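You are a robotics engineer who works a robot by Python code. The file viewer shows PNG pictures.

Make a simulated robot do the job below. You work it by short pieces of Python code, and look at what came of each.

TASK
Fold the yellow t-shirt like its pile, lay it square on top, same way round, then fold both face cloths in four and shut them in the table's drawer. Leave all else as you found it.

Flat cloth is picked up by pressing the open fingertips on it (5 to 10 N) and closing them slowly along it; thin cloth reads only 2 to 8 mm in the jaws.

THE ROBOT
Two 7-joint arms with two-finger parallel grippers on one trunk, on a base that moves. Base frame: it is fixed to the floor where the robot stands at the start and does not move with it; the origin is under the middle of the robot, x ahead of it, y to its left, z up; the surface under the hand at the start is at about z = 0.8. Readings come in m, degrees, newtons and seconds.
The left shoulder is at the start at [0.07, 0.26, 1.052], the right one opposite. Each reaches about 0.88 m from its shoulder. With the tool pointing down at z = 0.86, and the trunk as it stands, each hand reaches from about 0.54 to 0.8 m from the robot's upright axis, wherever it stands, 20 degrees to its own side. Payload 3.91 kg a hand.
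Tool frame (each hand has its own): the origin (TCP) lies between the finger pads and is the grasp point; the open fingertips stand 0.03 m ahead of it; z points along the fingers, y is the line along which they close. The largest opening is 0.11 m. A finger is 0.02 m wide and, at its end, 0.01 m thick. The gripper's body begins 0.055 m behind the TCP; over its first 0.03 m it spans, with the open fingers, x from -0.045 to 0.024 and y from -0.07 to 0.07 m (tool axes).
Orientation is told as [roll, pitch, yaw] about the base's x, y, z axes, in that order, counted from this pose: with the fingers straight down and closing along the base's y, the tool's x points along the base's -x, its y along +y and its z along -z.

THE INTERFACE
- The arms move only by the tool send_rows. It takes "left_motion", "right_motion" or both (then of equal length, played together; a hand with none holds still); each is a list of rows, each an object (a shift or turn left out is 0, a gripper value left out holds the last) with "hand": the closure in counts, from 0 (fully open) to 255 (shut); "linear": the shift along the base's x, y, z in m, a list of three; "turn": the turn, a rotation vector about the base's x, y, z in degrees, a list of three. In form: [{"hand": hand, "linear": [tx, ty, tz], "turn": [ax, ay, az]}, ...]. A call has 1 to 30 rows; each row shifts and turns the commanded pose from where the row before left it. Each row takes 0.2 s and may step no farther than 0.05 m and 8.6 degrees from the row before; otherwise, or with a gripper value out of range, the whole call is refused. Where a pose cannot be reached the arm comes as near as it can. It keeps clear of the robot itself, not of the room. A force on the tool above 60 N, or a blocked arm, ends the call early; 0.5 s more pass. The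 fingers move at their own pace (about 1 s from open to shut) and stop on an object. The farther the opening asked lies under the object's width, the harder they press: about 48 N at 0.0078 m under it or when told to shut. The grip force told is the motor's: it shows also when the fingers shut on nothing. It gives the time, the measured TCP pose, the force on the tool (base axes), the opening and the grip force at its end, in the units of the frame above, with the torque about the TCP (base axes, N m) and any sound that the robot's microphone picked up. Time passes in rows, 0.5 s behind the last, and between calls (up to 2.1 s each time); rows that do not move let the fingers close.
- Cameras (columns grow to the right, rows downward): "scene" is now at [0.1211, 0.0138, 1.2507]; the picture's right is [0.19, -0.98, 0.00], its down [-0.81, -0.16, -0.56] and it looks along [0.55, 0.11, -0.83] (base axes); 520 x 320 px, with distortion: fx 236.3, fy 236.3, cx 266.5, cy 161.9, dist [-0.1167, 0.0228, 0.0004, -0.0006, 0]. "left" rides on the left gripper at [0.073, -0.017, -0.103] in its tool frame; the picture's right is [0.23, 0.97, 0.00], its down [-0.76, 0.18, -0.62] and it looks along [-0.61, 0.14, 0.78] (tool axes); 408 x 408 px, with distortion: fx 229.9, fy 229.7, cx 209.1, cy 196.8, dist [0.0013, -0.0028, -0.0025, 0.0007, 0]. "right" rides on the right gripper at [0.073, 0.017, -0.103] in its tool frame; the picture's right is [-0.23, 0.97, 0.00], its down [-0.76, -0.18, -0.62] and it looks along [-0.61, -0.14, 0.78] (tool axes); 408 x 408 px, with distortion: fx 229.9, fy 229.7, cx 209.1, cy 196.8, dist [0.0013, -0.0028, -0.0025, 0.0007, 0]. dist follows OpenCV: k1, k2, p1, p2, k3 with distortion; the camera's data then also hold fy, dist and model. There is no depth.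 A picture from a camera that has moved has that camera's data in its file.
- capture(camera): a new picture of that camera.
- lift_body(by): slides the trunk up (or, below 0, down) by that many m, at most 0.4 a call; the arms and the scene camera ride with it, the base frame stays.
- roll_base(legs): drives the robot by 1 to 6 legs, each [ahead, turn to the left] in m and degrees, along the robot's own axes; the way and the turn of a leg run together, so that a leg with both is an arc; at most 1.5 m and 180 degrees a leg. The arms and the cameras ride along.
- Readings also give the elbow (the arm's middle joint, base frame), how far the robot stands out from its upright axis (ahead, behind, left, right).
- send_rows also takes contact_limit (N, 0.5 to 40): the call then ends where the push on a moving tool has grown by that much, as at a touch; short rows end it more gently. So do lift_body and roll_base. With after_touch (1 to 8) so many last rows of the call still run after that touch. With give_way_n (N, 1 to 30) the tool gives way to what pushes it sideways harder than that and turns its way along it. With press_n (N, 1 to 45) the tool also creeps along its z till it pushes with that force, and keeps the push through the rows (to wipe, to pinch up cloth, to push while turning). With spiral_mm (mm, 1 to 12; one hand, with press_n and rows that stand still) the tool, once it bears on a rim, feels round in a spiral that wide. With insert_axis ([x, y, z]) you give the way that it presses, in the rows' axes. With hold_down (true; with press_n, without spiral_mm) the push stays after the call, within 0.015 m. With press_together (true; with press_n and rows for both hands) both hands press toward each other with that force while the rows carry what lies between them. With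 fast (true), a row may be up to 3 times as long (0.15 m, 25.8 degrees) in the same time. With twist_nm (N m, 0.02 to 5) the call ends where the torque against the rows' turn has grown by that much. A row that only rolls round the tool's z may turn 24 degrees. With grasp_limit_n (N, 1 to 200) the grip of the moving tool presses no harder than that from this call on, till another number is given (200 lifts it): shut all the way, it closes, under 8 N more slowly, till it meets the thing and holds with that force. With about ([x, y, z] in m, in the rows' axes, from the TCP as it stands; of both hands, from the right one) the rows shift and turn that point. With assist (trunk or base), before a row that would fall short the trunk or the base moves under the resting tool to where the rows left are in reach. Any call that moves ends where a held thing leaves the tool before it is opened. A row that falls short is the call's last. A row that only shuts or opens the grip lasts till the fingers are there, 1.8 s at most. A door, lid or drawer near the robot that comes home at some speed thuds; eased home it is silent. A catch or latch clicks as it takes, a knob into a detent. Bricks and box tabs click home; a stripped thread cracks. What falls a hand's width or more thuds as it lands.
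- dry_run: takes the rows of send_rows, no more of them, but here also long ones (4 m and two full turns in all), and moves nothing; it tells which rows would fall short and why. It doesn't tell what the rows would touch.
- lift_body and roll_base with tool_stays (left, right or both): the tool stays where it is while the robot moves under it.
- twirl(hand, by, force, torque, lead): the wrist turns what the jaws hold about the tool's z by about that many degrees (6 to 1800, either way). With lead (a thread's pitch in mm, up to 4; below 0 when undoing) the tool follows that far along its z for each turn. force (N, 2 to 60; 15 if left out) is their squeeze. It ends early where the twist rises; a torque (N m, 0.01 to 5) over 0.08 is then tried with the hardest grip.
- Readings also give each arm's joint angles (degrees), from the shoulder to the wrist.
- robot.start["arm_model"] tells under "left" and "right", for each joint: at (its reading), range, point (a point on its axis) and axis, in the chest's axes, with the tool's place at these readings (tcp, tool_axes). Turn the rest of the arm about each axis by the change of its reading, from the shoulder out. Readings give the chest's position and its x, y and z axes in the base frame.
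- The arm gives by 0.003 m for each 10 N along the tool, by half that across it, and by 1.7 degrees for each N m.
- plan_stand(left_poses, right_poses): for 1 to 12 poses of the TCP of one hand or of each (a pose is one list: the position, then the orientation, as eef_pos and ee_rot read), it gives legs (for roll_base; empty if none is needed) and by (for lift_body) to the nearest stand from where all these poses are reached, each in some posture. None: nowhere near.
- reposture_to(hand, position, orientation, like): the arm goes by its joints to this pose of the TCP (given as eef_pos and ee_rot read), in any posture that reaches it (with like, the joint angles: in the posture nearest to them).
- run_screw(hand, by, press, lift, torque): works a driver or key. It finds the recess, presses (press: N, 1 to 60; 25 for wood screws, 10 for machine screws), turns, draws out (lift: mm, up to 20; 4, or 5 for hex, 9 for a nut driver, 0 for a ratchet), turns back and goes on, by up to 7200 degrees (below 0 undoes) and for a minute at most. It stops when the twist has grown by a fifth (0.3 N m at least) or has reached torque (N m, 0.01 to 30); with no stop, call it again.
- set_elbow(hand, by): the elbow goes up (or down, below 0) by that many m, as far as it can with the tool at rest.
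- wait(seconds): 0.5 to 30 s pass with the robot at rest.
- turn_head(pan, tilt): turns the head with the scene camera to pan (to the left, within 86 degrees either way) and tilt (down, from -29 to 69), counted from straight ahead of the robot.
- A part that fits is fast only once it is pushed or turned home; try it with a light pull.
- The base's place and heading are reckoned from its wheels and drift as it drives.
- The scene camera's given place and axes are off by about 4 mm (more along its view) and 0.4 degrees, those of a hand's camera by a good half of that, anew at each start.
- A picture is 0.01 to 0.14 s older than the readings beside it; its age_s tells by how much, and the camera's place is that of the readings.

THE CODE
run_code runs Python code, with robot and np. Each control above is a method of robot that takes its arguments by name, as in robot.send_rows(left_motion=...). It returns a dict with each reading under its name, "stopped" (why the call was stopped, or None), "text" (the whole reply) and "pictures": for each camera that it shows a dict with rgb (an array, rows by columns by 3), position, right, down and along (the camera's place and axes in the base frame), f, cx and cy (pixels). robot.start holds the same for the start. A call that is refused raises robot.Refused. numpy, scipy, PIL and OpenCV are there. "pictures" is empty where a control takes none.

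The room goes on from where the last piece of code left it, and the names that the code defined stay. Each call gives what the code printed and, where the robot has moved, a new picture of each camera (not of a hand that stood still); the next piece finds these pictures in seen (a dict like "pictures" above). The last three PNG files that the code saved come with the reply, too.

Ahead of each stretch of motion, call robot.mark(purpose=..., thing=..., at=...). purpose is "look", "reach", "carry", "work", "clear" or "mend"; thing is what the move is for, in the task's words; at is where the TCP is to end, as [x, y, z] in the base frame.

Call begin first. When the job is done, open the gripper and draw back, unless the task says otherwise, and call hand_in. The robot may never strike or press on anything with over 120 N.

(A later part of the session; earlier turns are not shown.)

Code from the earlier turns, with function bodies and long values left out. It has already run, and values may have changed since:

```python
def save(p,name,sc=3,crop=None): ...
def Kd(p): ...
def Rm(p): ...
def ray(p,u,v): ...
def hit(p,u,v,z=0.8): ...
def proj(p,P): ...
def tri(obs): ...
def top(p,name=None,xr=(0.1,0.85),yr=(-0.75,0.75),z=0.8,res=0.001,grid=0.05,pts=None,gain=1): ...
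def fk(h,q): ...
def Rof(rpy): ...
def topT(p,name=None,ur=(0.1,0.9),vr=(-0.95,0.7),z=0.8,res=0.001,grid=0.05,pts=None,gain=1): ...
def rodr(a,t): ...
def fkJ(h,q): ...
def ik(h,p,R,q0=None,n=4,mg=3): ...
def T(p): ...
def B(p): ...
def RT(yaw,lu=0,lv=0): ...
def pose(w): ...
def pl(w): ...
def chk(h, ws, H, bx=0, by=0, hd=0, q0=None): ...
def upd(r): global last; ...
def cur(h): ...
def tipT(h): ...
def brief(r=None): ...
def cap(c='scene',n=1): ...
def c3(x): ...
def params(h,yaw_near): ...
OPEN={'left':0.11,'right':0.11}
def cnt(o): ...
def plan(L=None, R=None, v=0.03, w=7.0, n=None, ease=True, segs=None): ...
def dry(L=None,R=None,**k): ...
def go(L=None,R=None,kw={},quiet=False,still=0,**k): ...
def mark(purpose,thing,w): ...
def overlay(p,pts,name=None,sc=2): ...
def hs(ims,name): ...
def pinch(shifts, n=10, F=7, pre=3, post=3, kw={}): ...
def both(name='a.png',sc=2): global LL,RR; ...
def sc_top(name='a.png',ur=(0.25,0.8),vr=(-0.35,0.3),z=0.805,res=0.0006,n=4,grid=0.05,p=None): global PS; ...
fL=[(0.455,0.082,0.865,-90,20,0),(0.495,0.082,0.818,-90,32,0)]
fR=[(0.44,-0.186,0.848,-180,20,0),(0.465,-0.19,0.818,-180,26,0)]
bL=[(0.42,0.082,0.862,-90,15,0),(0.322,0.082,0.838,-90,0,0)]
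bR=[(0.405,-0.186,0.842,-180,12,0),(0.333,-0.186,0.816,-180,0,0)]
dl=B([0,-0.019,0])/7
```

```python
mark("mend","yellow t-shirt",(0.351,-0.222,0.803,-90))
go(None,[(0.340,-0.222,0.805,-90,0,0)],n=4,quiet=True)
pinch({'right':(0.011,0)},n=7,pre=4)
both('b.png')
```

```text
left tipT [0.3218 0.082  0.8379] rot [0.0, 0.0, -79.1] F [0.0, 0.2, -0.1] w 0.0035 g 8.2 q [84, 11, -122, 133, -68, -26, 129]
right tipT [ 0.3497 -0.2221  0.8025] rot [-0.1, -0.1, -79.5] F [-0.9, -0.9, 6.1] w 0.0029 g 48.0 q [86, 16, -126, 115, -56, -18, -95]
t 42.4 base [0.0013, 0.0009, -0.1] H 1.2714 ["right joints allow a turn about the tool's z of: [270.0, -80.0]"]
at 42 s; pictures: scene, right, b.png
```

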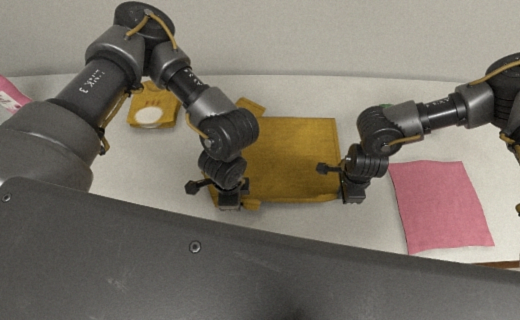

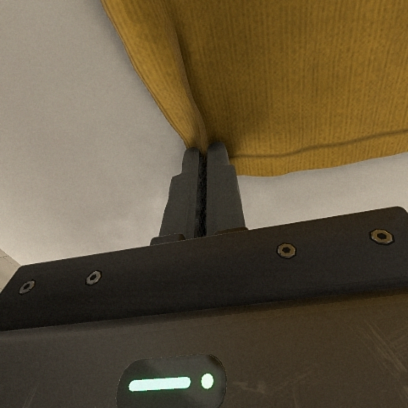

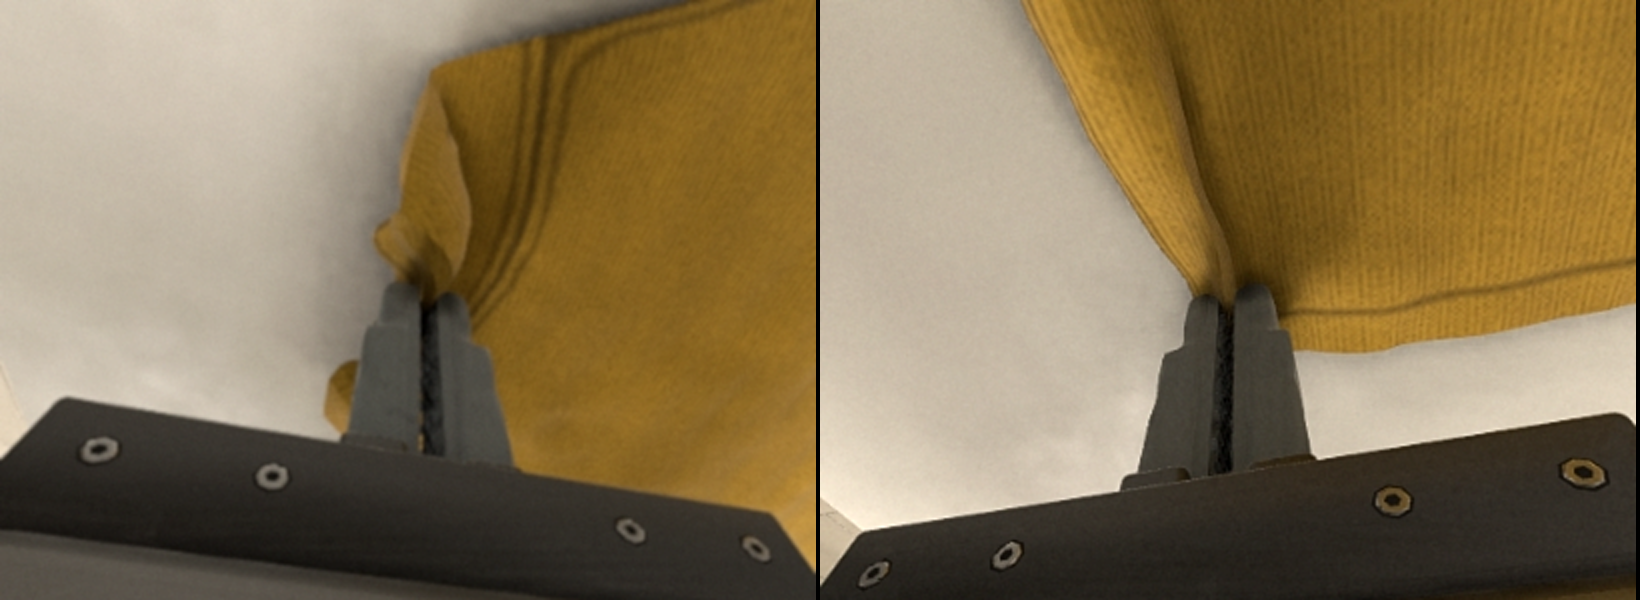

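```python
fL=[(0.355,0.082,0.855,-90,4,0),(0.415,0.082,0.858,-90,16,0),(0.472,0.082,0.818,-90,32,0)]
fR=[(0.362,-0.223,0.822,-90,6,0),(0.395,-0.224,0.832,-90,18,0),(0.432,-0.224,0.815,-90,32,0)]
mark("work","yellow t-shirt",fL[-1])
go(fL,fR,v=0.016)
both('b.png'); sc_top(ur=(0.25,0.8))
```

```text
left tipT [0.4723 0.0818 0.8181] rot [-31.8, -0.2, -79.7] F [-0.1, -0.1, 0.2] w 0.0035 g 8.0 q [84, 13, -124, 72, -64, 34, 69]
right tipT [ 0.4328 -0.2243  0.8129] rot [-31.8, 0.0, -79.4] F [-0.1, 0.0, 0.3] w 0.0026 g 48.0 q [84, -2, -136, 59, -67, 43, -130]
t 45.7 base [0.0013, 0.0009, -0.1] H 1.2705 ["left joints allow a turn about the tool's z of: [250.0, -110.0]", "right joints allow a turn about the tool's z of: [310.0, -50.0]"]
at 46 s; pictures: scene, right, left, b.png, a.png
```

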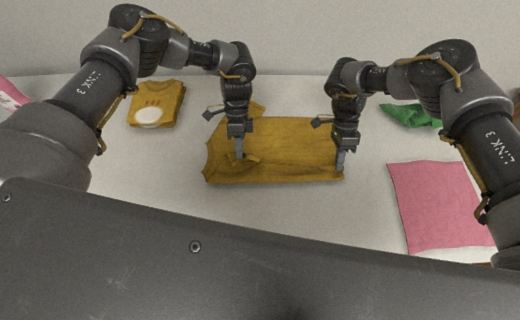

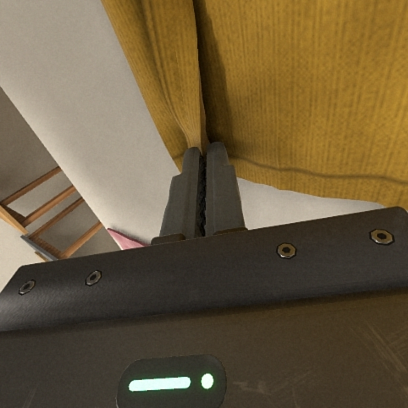

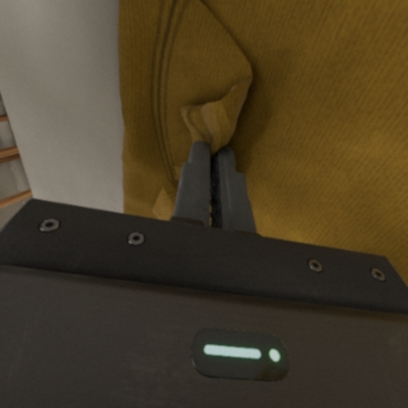

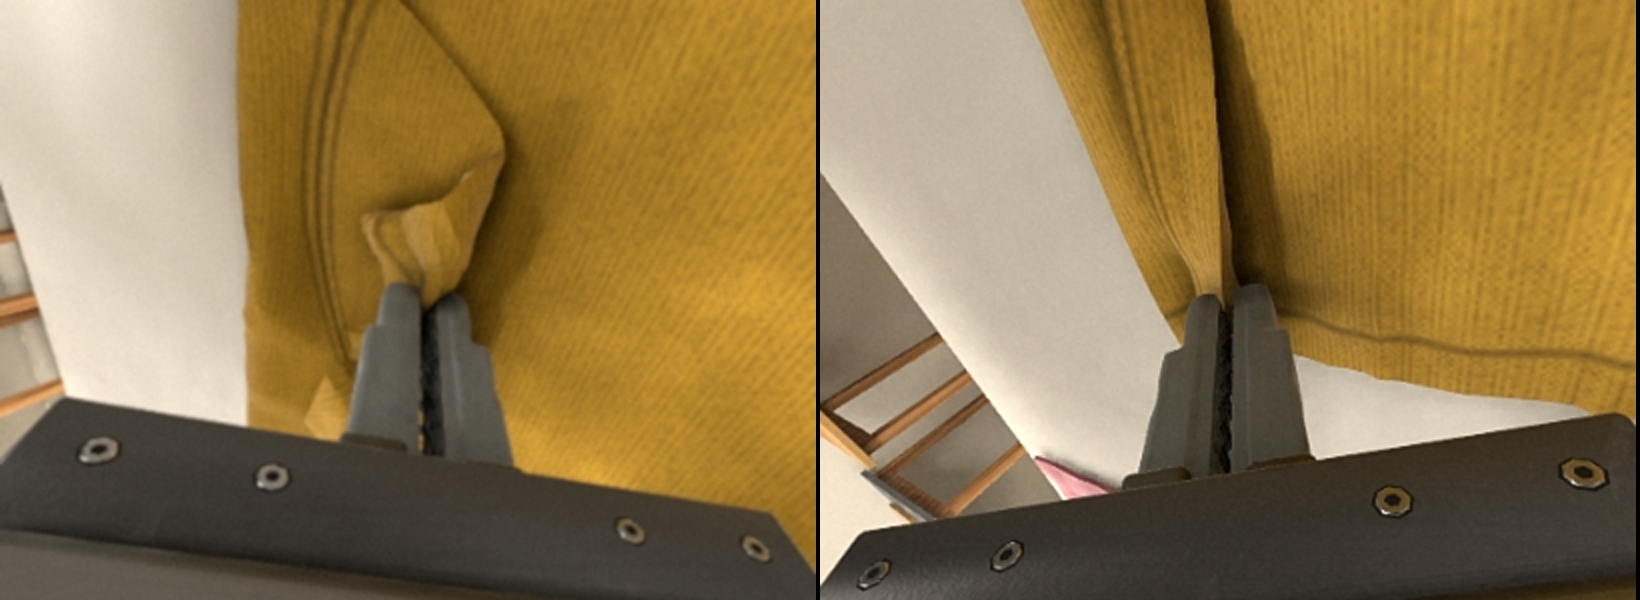

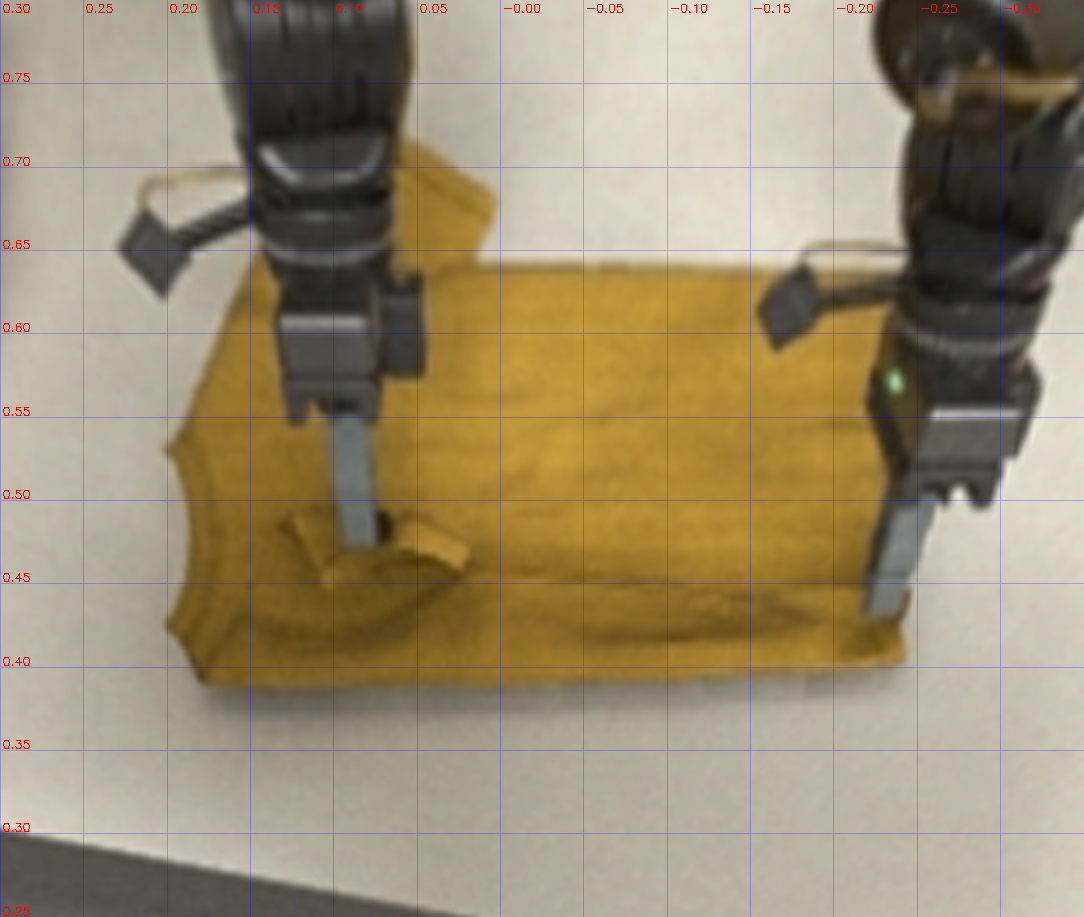

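```python
fL=[(0.488,0.082,0.818,-90,14,0,0.032),(0.55,0.082,0.815,-90,0,0,0.032),(0.60,0.082,0.87,-90,0,0,0.03)]
fR=[(0.446,-0.224,0.815,-90,14,0,0.028),(0.495,-0.224,0.813,-90,0,0,0.028),(0.56,-0.224,0.87,-90,0,0,0.028)]
mark("clear","yellow t-shirt",fL[-1])
go(fL,fR,segs=[4,5,4])
both('b.png'); sc_top(ur=(0.25,0.8))
```

```text
left tipT [0.5997 0.082  0.8701] rot [-0.2, 0.0, -79.4] F [-0.2, 0.2, -0.2] w 0.0297 g 0.1 q [93, 17, -121, 81, -60, 7, 75]
right tipT [ 0.5599 -0.2244  0.8703] rot [-0.4, 0.0, -79.4] F [-0.1, -0.1, -0.1] w 0.0286 g 0.0 q [93, 5, -125, 71, -57, 14, -121]
t 49.1 base [0.0013, 0.0009, -0.1] H 1.2728 ["left joints allow a turn about the tool's z of: [260.0, -100.0]", "right joints allow a turn about the tool's z of: [310.0, -60.0]"]
at 49 s; pictures: scene, right, left, b.png, a.png
```

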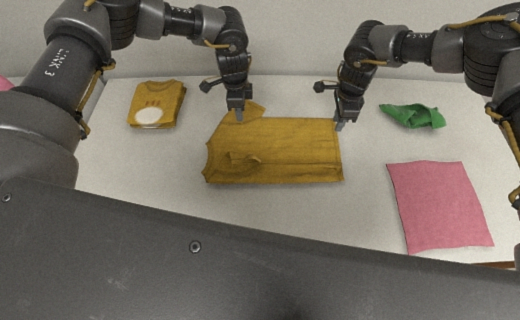

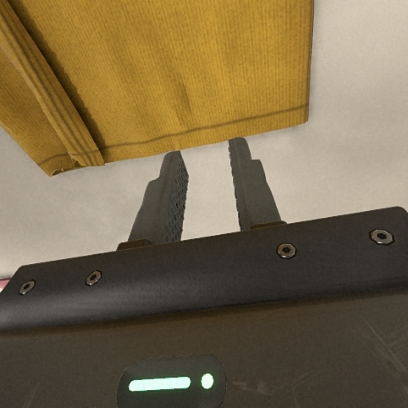

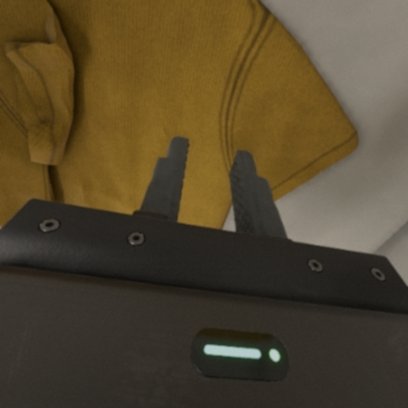

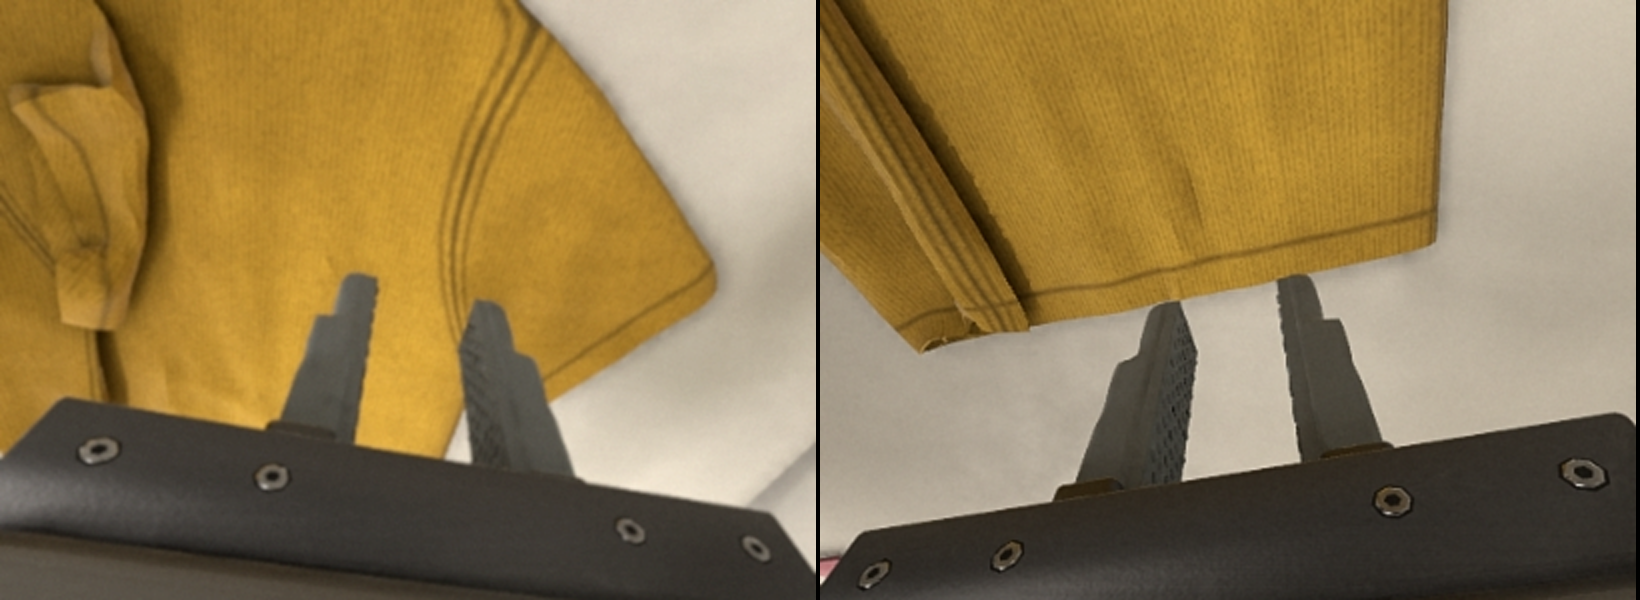

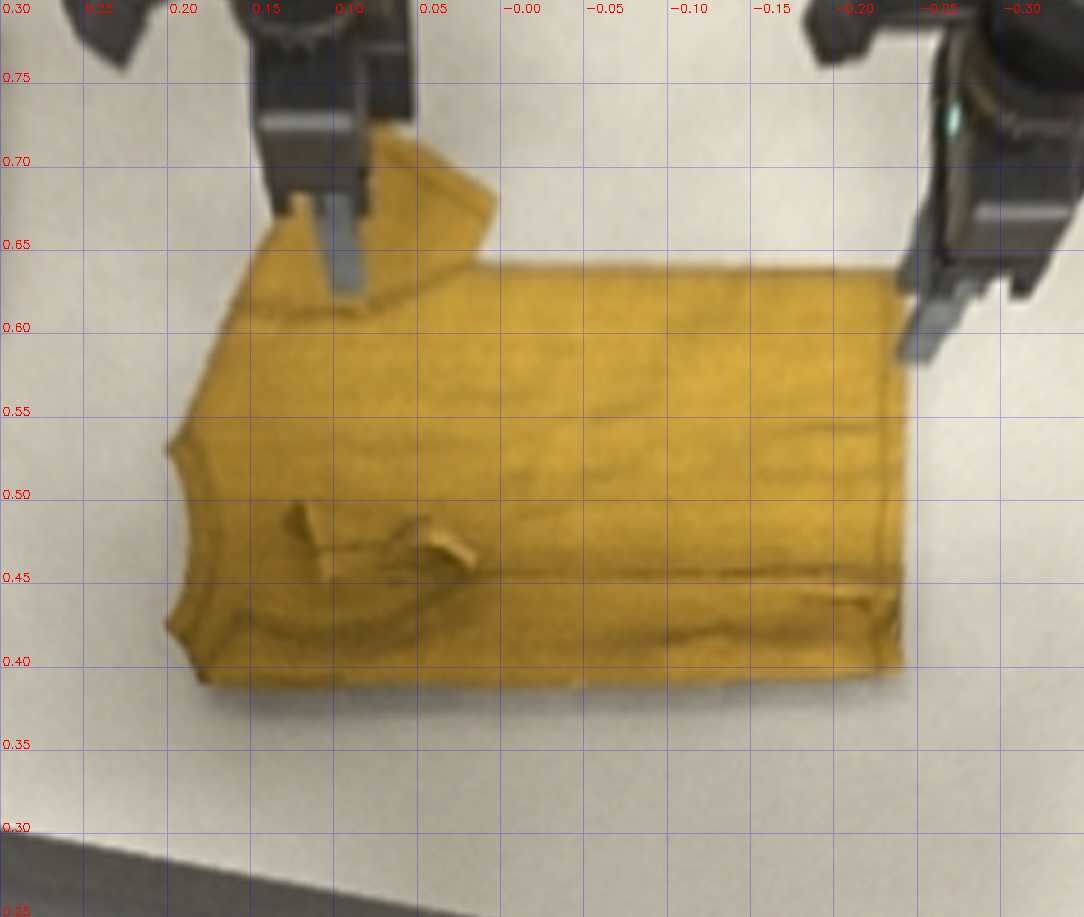

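```python
hs([topT(LL,None,(0.42,0.78),(-0.05,0.2),0.803,0.0004,0.02,gain=1.5),topT(RR,None,(0.36,0.72),(-0.3,-0.05),0.803,0.0004,0.02)],'b.png')
LLa=LL
mark("reach","yellow t-shirt",(0.70,0.07,0.83,-90))
upd(robot.lift_body(by=-0.11,tool_stays='both')); brief()
aL=[(0.70,0.068,0.83,-90,0,0,0.028)]; aR=[(0.616,-0.222,0.83,-90,0,0,0.028)]
dry(aL+[(0.70,0.068,0.8),(0.66,0.068,0.86,-90,-4),(0.565,0.068,0.88,-90,-16),(0.45,0.068,0.825,-90,-32)],aR+[(0.616,-0.222,0.8),(0.595,-0.222,0.82,-90,-4),(0.565,-0.222,0.83,-90,-16),(0.525,-0.222,0.815,-90,-32)])
```

```text
left tipT [0.5999 0.0821 0.8701] rot [-0.2, 0.0, -79.4] F [0.1, 0.3, -0.2] w 0.0297 g 0.2 q [104, 19, -117, 87, -67, 14, 78]
right tipT [ 0.5599 -0.2241  0.8701] rot [-0.3, 0.0, -79.4] F [0.0, -0.1, -0.1] w 0.0286 g 0.1 q [105, 7, -121, 78, -64, 20, -119]
t 51.3 base [0.0013, 0.0009, -0.1] H 1.1638 []
18 rows: every row is in reach
at 51 s; pictures: scene, b.png
```

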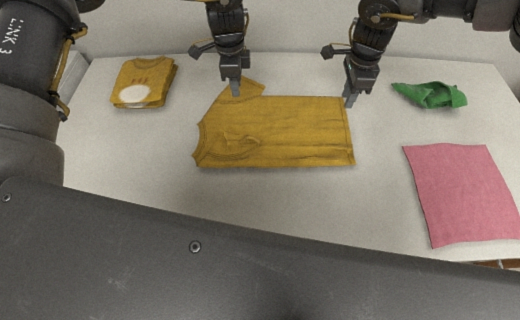

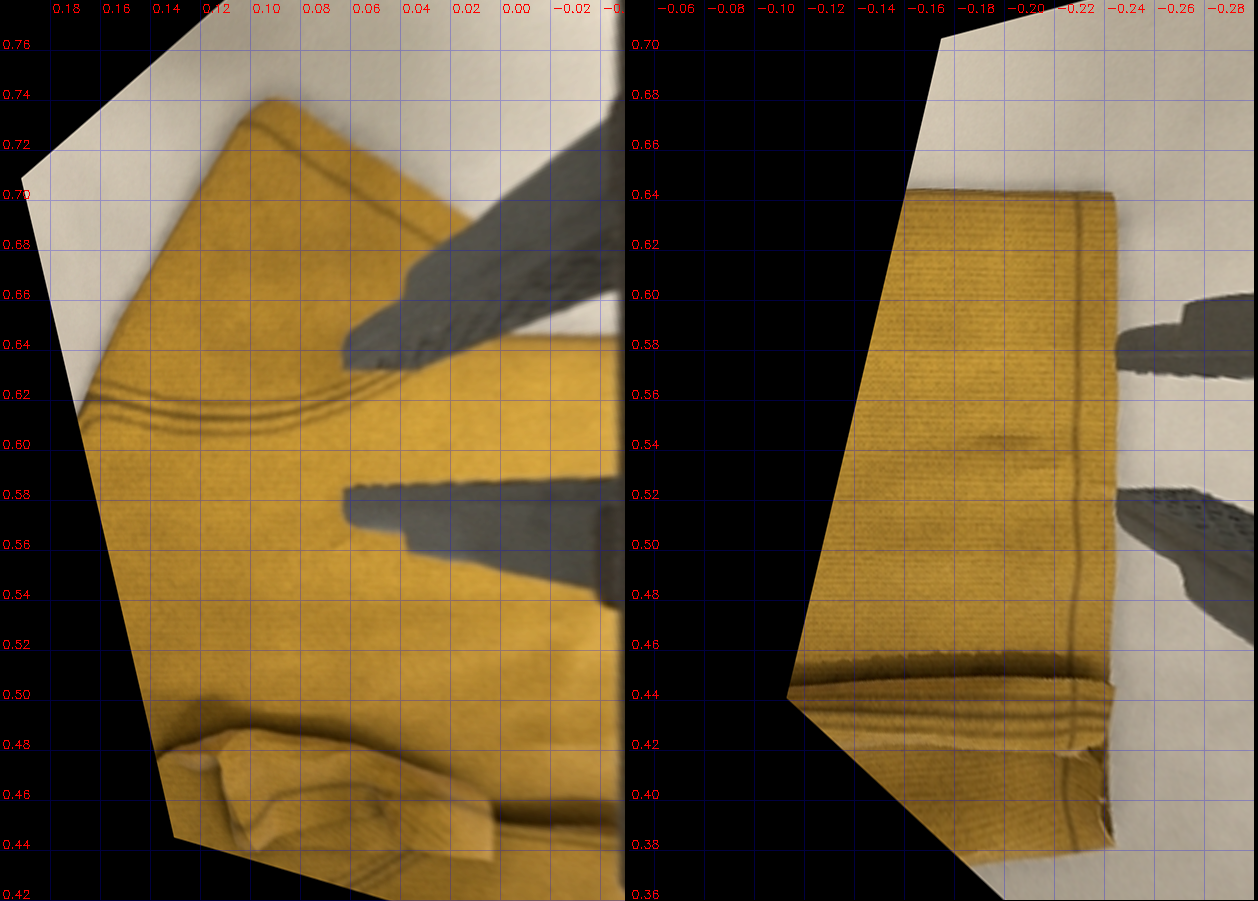

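```python
mark("mend","yellow t-shirt's sleeve",(0.57,0.068,0.811,-180))
go([(0.45,0.07,0.86,-165,0,0,0.045),(0.428,0.07,0.8125,-180,0,0,0.045)],None,w=8)
both('b.png')
```

```text
left tipT [0.4279 0.0703 0.8116] rot [-0.1, -0.1, -169.3] F [-0.1, 0.2, 0.1] w 0.0455 g 0.0 q [102, 17, -121, 123, -60, -4, 22]
right tipT [ 0.56   -0.2242  0.8694] rot [-0.3, 0.0, -79.4] F [0.0, 0.0, -0.1] w 0.0286 g 0.1 q [105, 7, -120, 78, -64, 20, -119]
t 54.8 base [0.0013, 0.0009, -0.1] H 1.161 ["left joints allow a turn about the tool's z of: [190.0, -150.0]"]
at 55 s; pictures: scene, left, b.png
```

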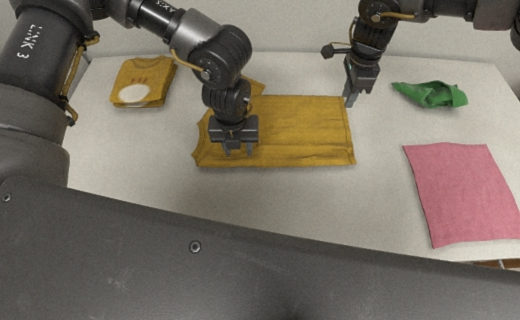

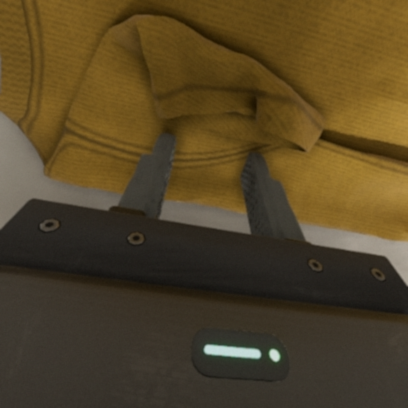

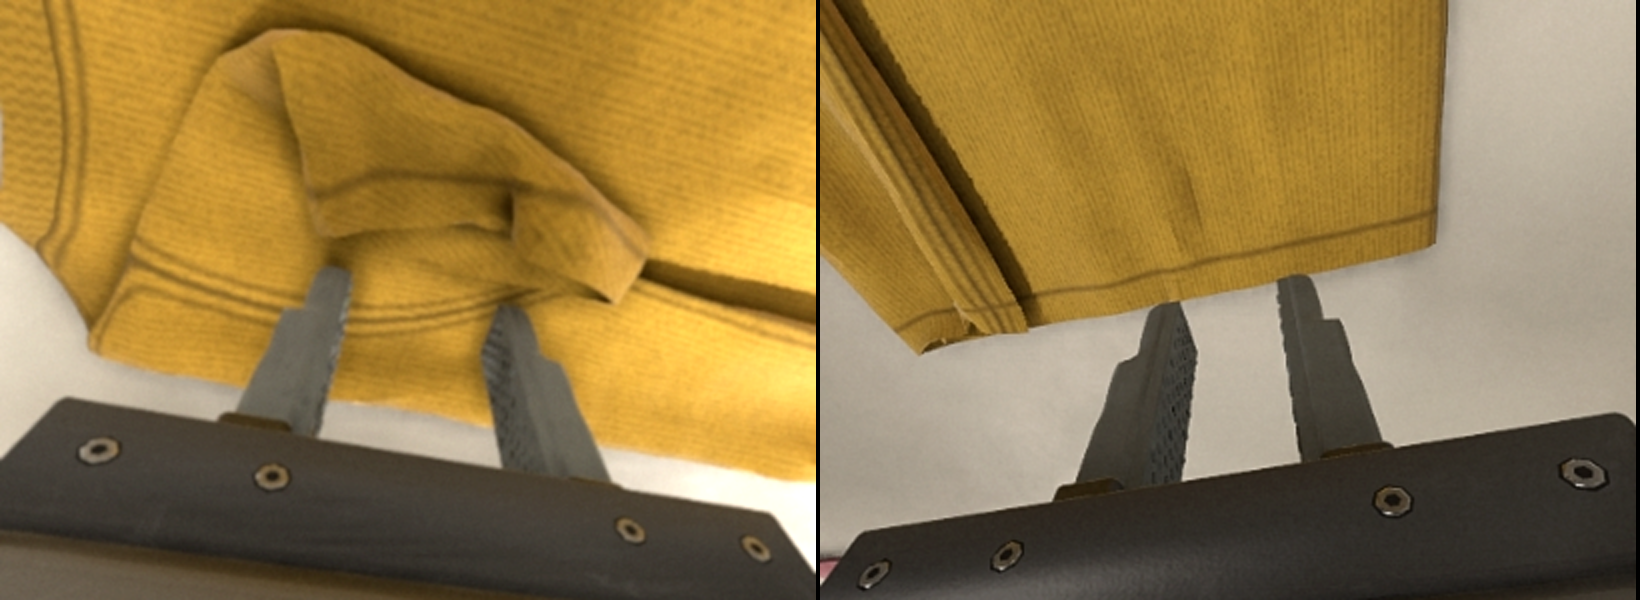

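```python
go([(0.44,0.066,0.810),(0.505,0.066,0.809)],None,v=0.012)
both('b.png'); sc_top(ur=(0.3,0.78))
```

```text
left tipT [0.505  0.0656 0.809 ] rot [-0.1, 0.0, -169.2] F [-0.1, 0.3, -0.2] w 0.0436 g 0.0 q [102, 18, -122, 107, -59, 2, 7]
right tipT [ 0.5601 -0.2242  0.8693] rot [-0.3, 0.0, -79.4] F [0.1, 0.0, 0.0] w 0.0286 g 0.1 q [105, 7, -121, 78, -64, 20, -119]
t 56.8 base [0.0013, 0.0009, -0.1] H 1.1617 ["left joints allow a turn about the tool's z of: [180.0, -170.0]"]
at 57 s; pictures: scene, left, b.png, a.png
```

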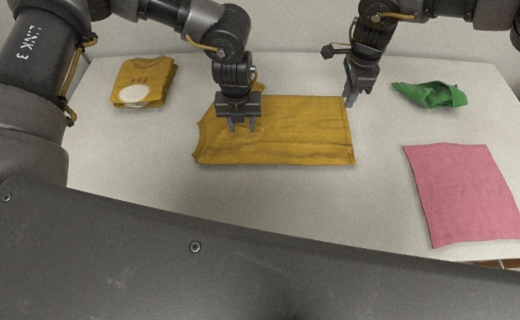

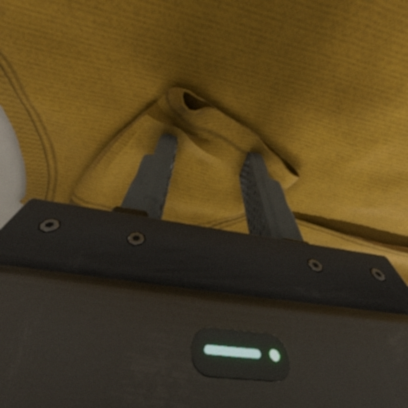

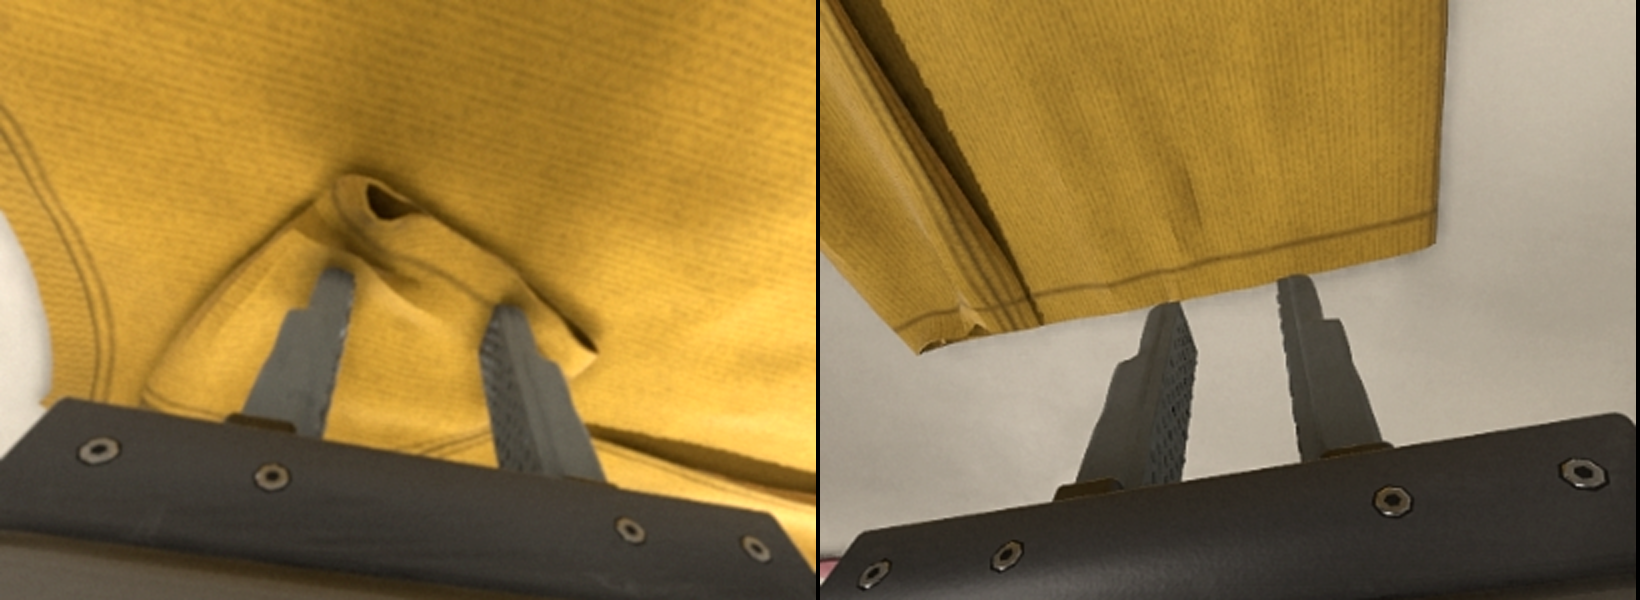

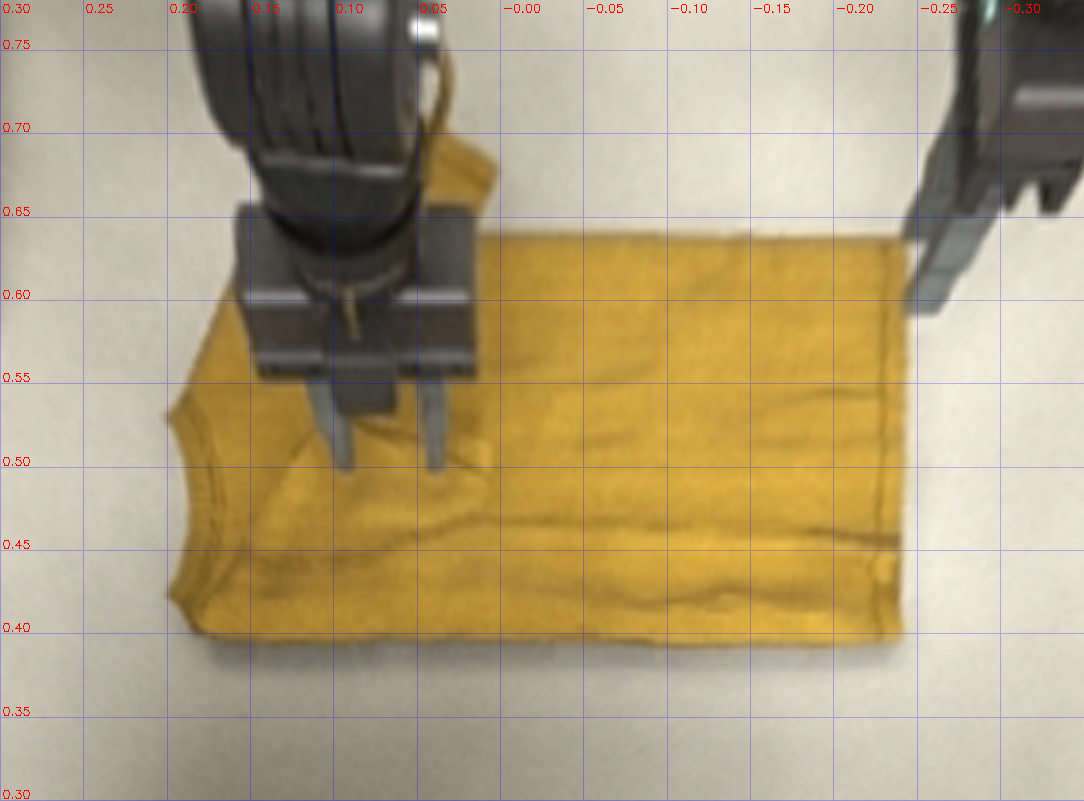

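```python
aL=[(0.52,0.066,0.83,-178,0,0,0.044),(0.70,0.068,0.828,-90,0,0,0.028)]; aR=[(0.57,-0.224,0.865),(0.620,-0.222,0.828,-90,0,0,0.027)]
mark("reach","yellow t-shirt",aL[-1])
go(aL,aR,w=8)
both('b.png'); 
hs([topT(LL,None,(0.6,0.8),(-0.03,0.17),0.803,0.0003,0.02,gain=1.5),topT(RR,None,(0.52,0.72),(-0.3,-0.1),0.803,0.0003,0.02)],'c.png')
sc_top(ur=(0.3,0.78))
```

```text
left tipT [0.6997 0.0676 0.8282] rot [-0.1, 0.0, -79.6] F [0.0, 0.3, -0.1] w 0.0275 g 0.0 q [93, 5, -118, 41, -72, 23, 49]
right tipT [ 0.6199 -0.2222  0.8281] rot [0.1, 0.0, -79.4] F [0.0, -0.1, 0.1] w 0.0286 g 0.0 q [98, -1, -128, 54, -61, 28, -129]
t 61.4 base [0.0013, 0.0009, -0.1] H 1.1616 ["left joints allow a turn about the tool's z of: [240.0, -130.0]", "right joints allow a turn about the tool's z of: [320.0, -50.0]"]
at 61 s; pictures: scene, right, left, b.png, c.png, a.png
```

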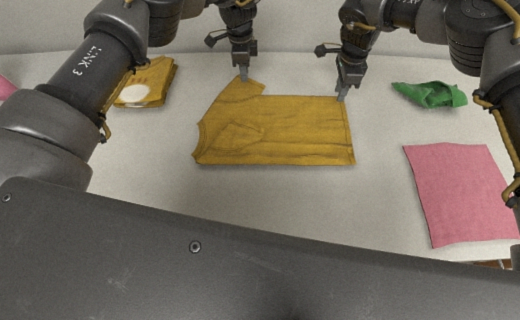

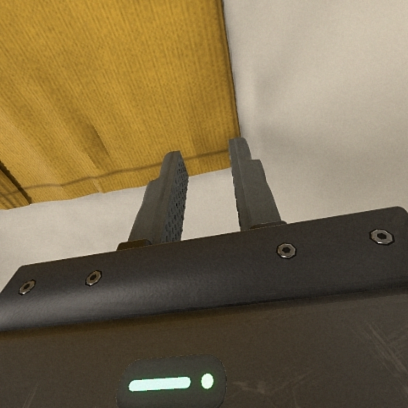

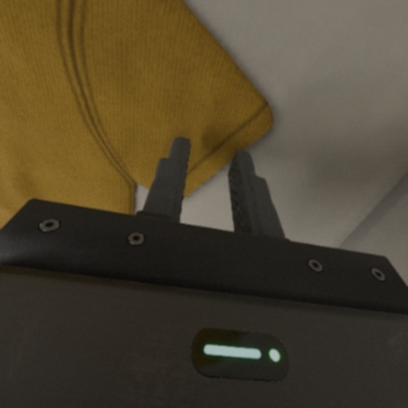

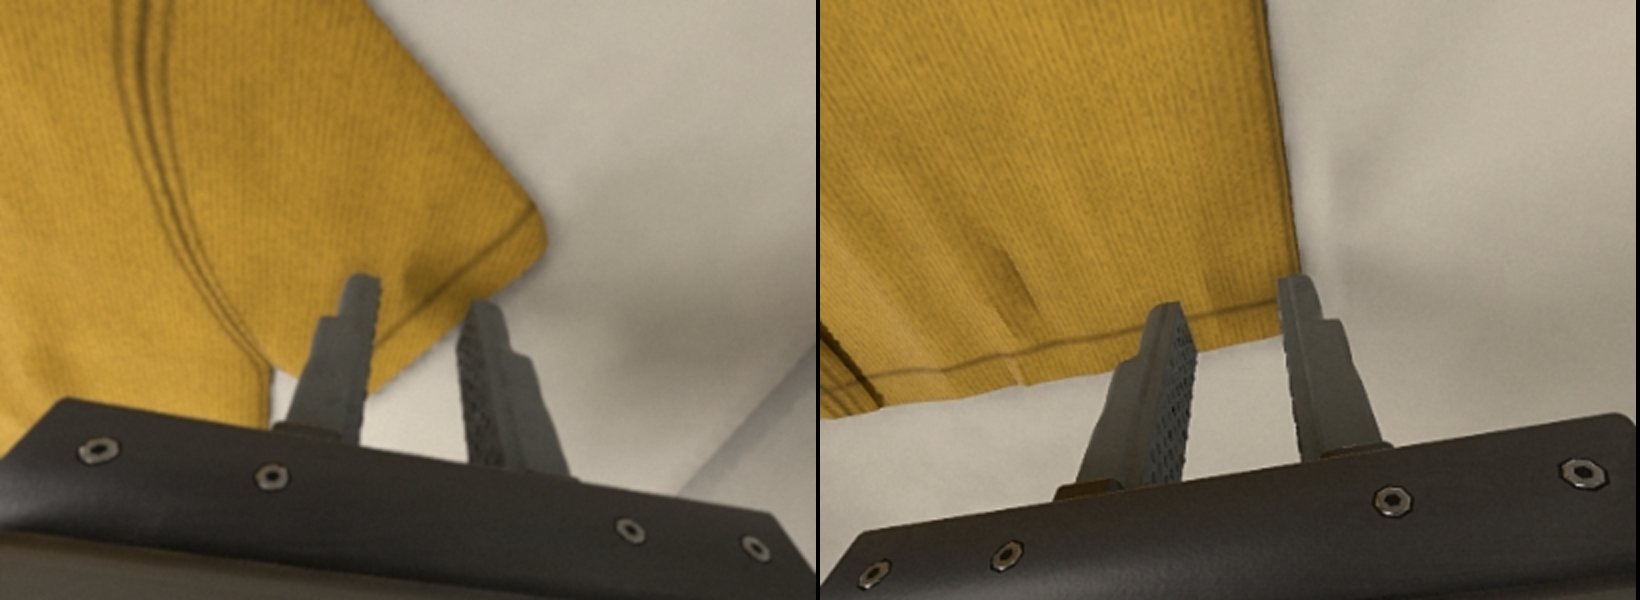

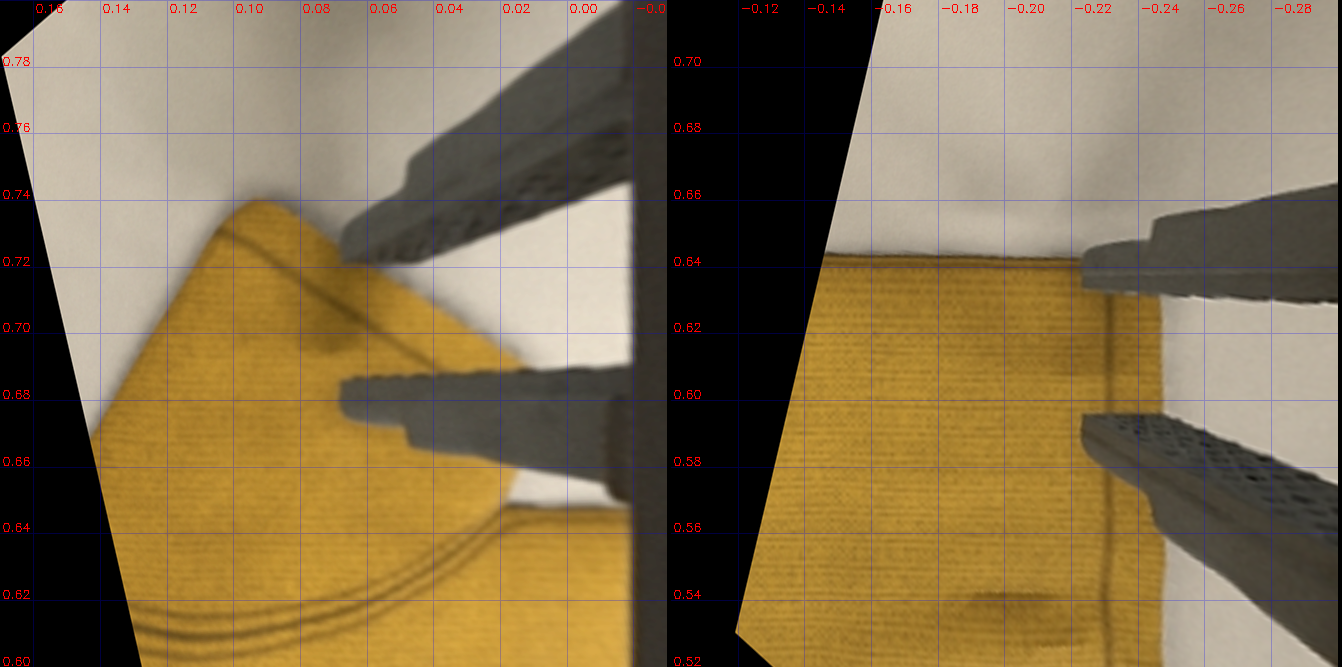

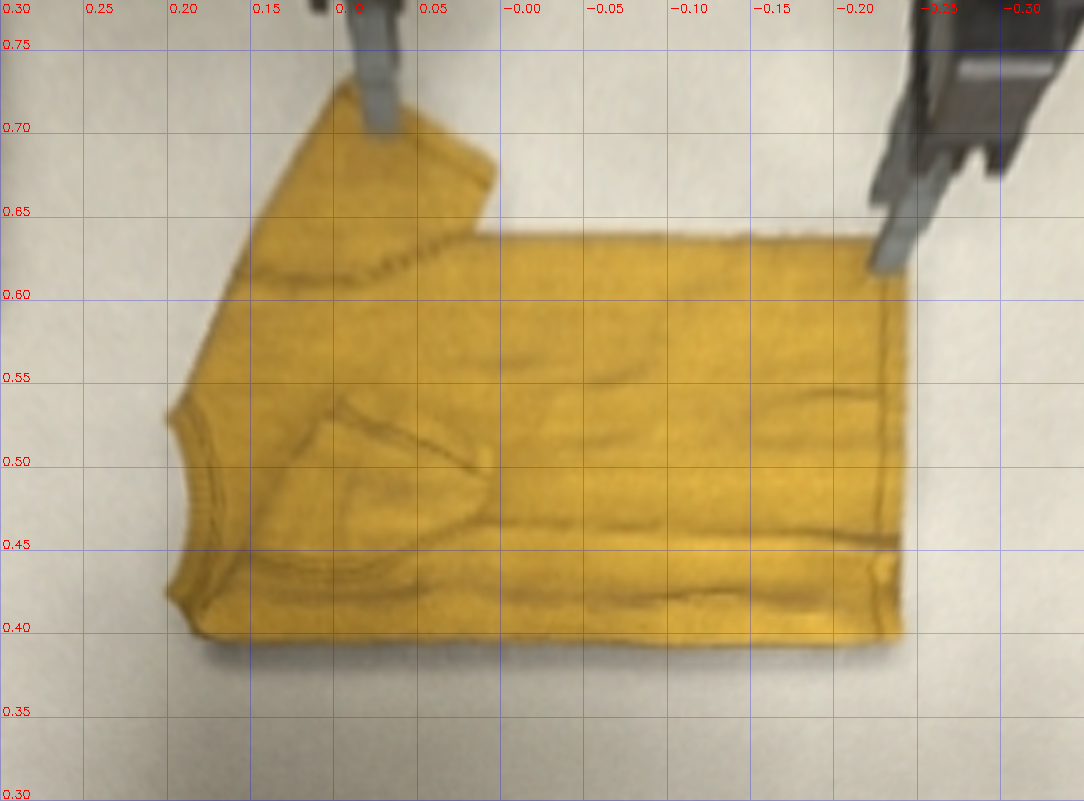

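```python
mark("work","yellow t-shirt",(0.69,0.072,0.803,-90))
go([(0.702,0.072,0.8045)],[(0.619,-0.231,0.8045)],n=4,quiet=True)
pinch({'left':(-0.012,0),'right':(-0.012,0)},n=7,pre=4)
both('b.png')
```

```text
left tipT [0.6904 0.0723 0.8026] rot [0.3, -0.1, -79.4] F [1.6, 0.6, 7.2] w 0.0009 g 0.6 q [91, 8, -116, 46, -71, 18, 52]
right tipT [ 0.6071 -0.2308  0.8025] rot [0.2, -0.1, -79.5] F [0.6, 0.0, 6.1] w 0.0035 g 37.3 q [96, 0, -128, 58, -59, 24, -128]
t 65.9 base [0.0013, 0.0009, -0.1] H 1.1616 ["left joints allow a turn about the tool's z of: [240.0, -130.0]", "right joints allow a turn about the tool's z of: [320.0, -50.0]"]
at 66 s; pictures: scene, right, left, b.png
```

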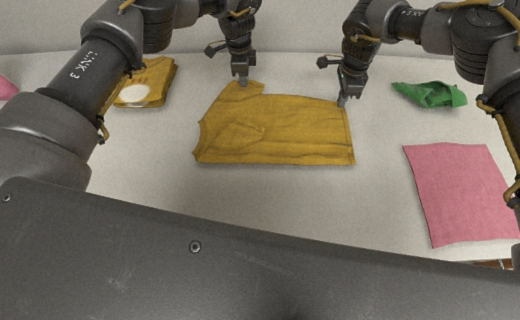

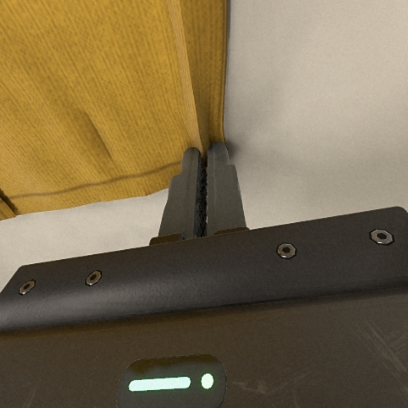

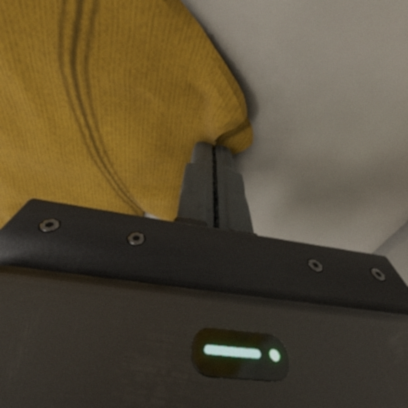

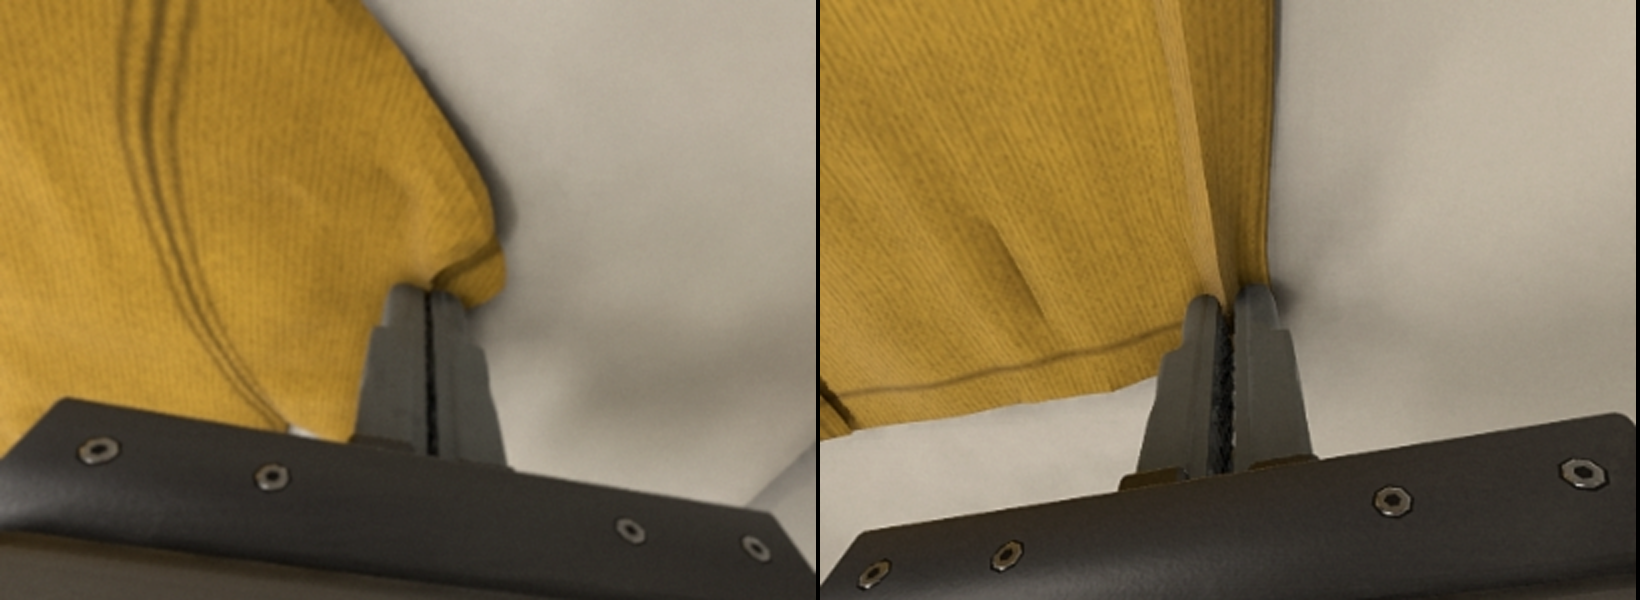

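```python
go([(0.688,0.072,0.82)],None,n=3)
both('b.png')
topT(LL,'a.png',(0.6,0.8),(-0.03,0.17),0.803,0.0003,0.02,gain=1.5);
```

```text
left tipT [0.6874 0.0725 0.8162] rot [0.0, -0.1, -79.4] F [0.1, 0.2, -0.4] w 0.0004 g 0.0 q [92, 8, -115, 48, -72, 18, 52]
right tipT [ 0.6072 -0.2308  0.8024] rot [0.1, -0.1, -79.5] F [0.0, -0.6, 6.6] w 0.0035 g 37.2 q [96, 0, -128, 58, -59, 24, -128]
t 67.0 base [0.0013, 0.0009, -0.1] H 1.1616 ["left joints allow a turn about the tool's z of: [250.0, -130.0]"]
at 67 s; pictures: scene, left, b.png, a.png
```

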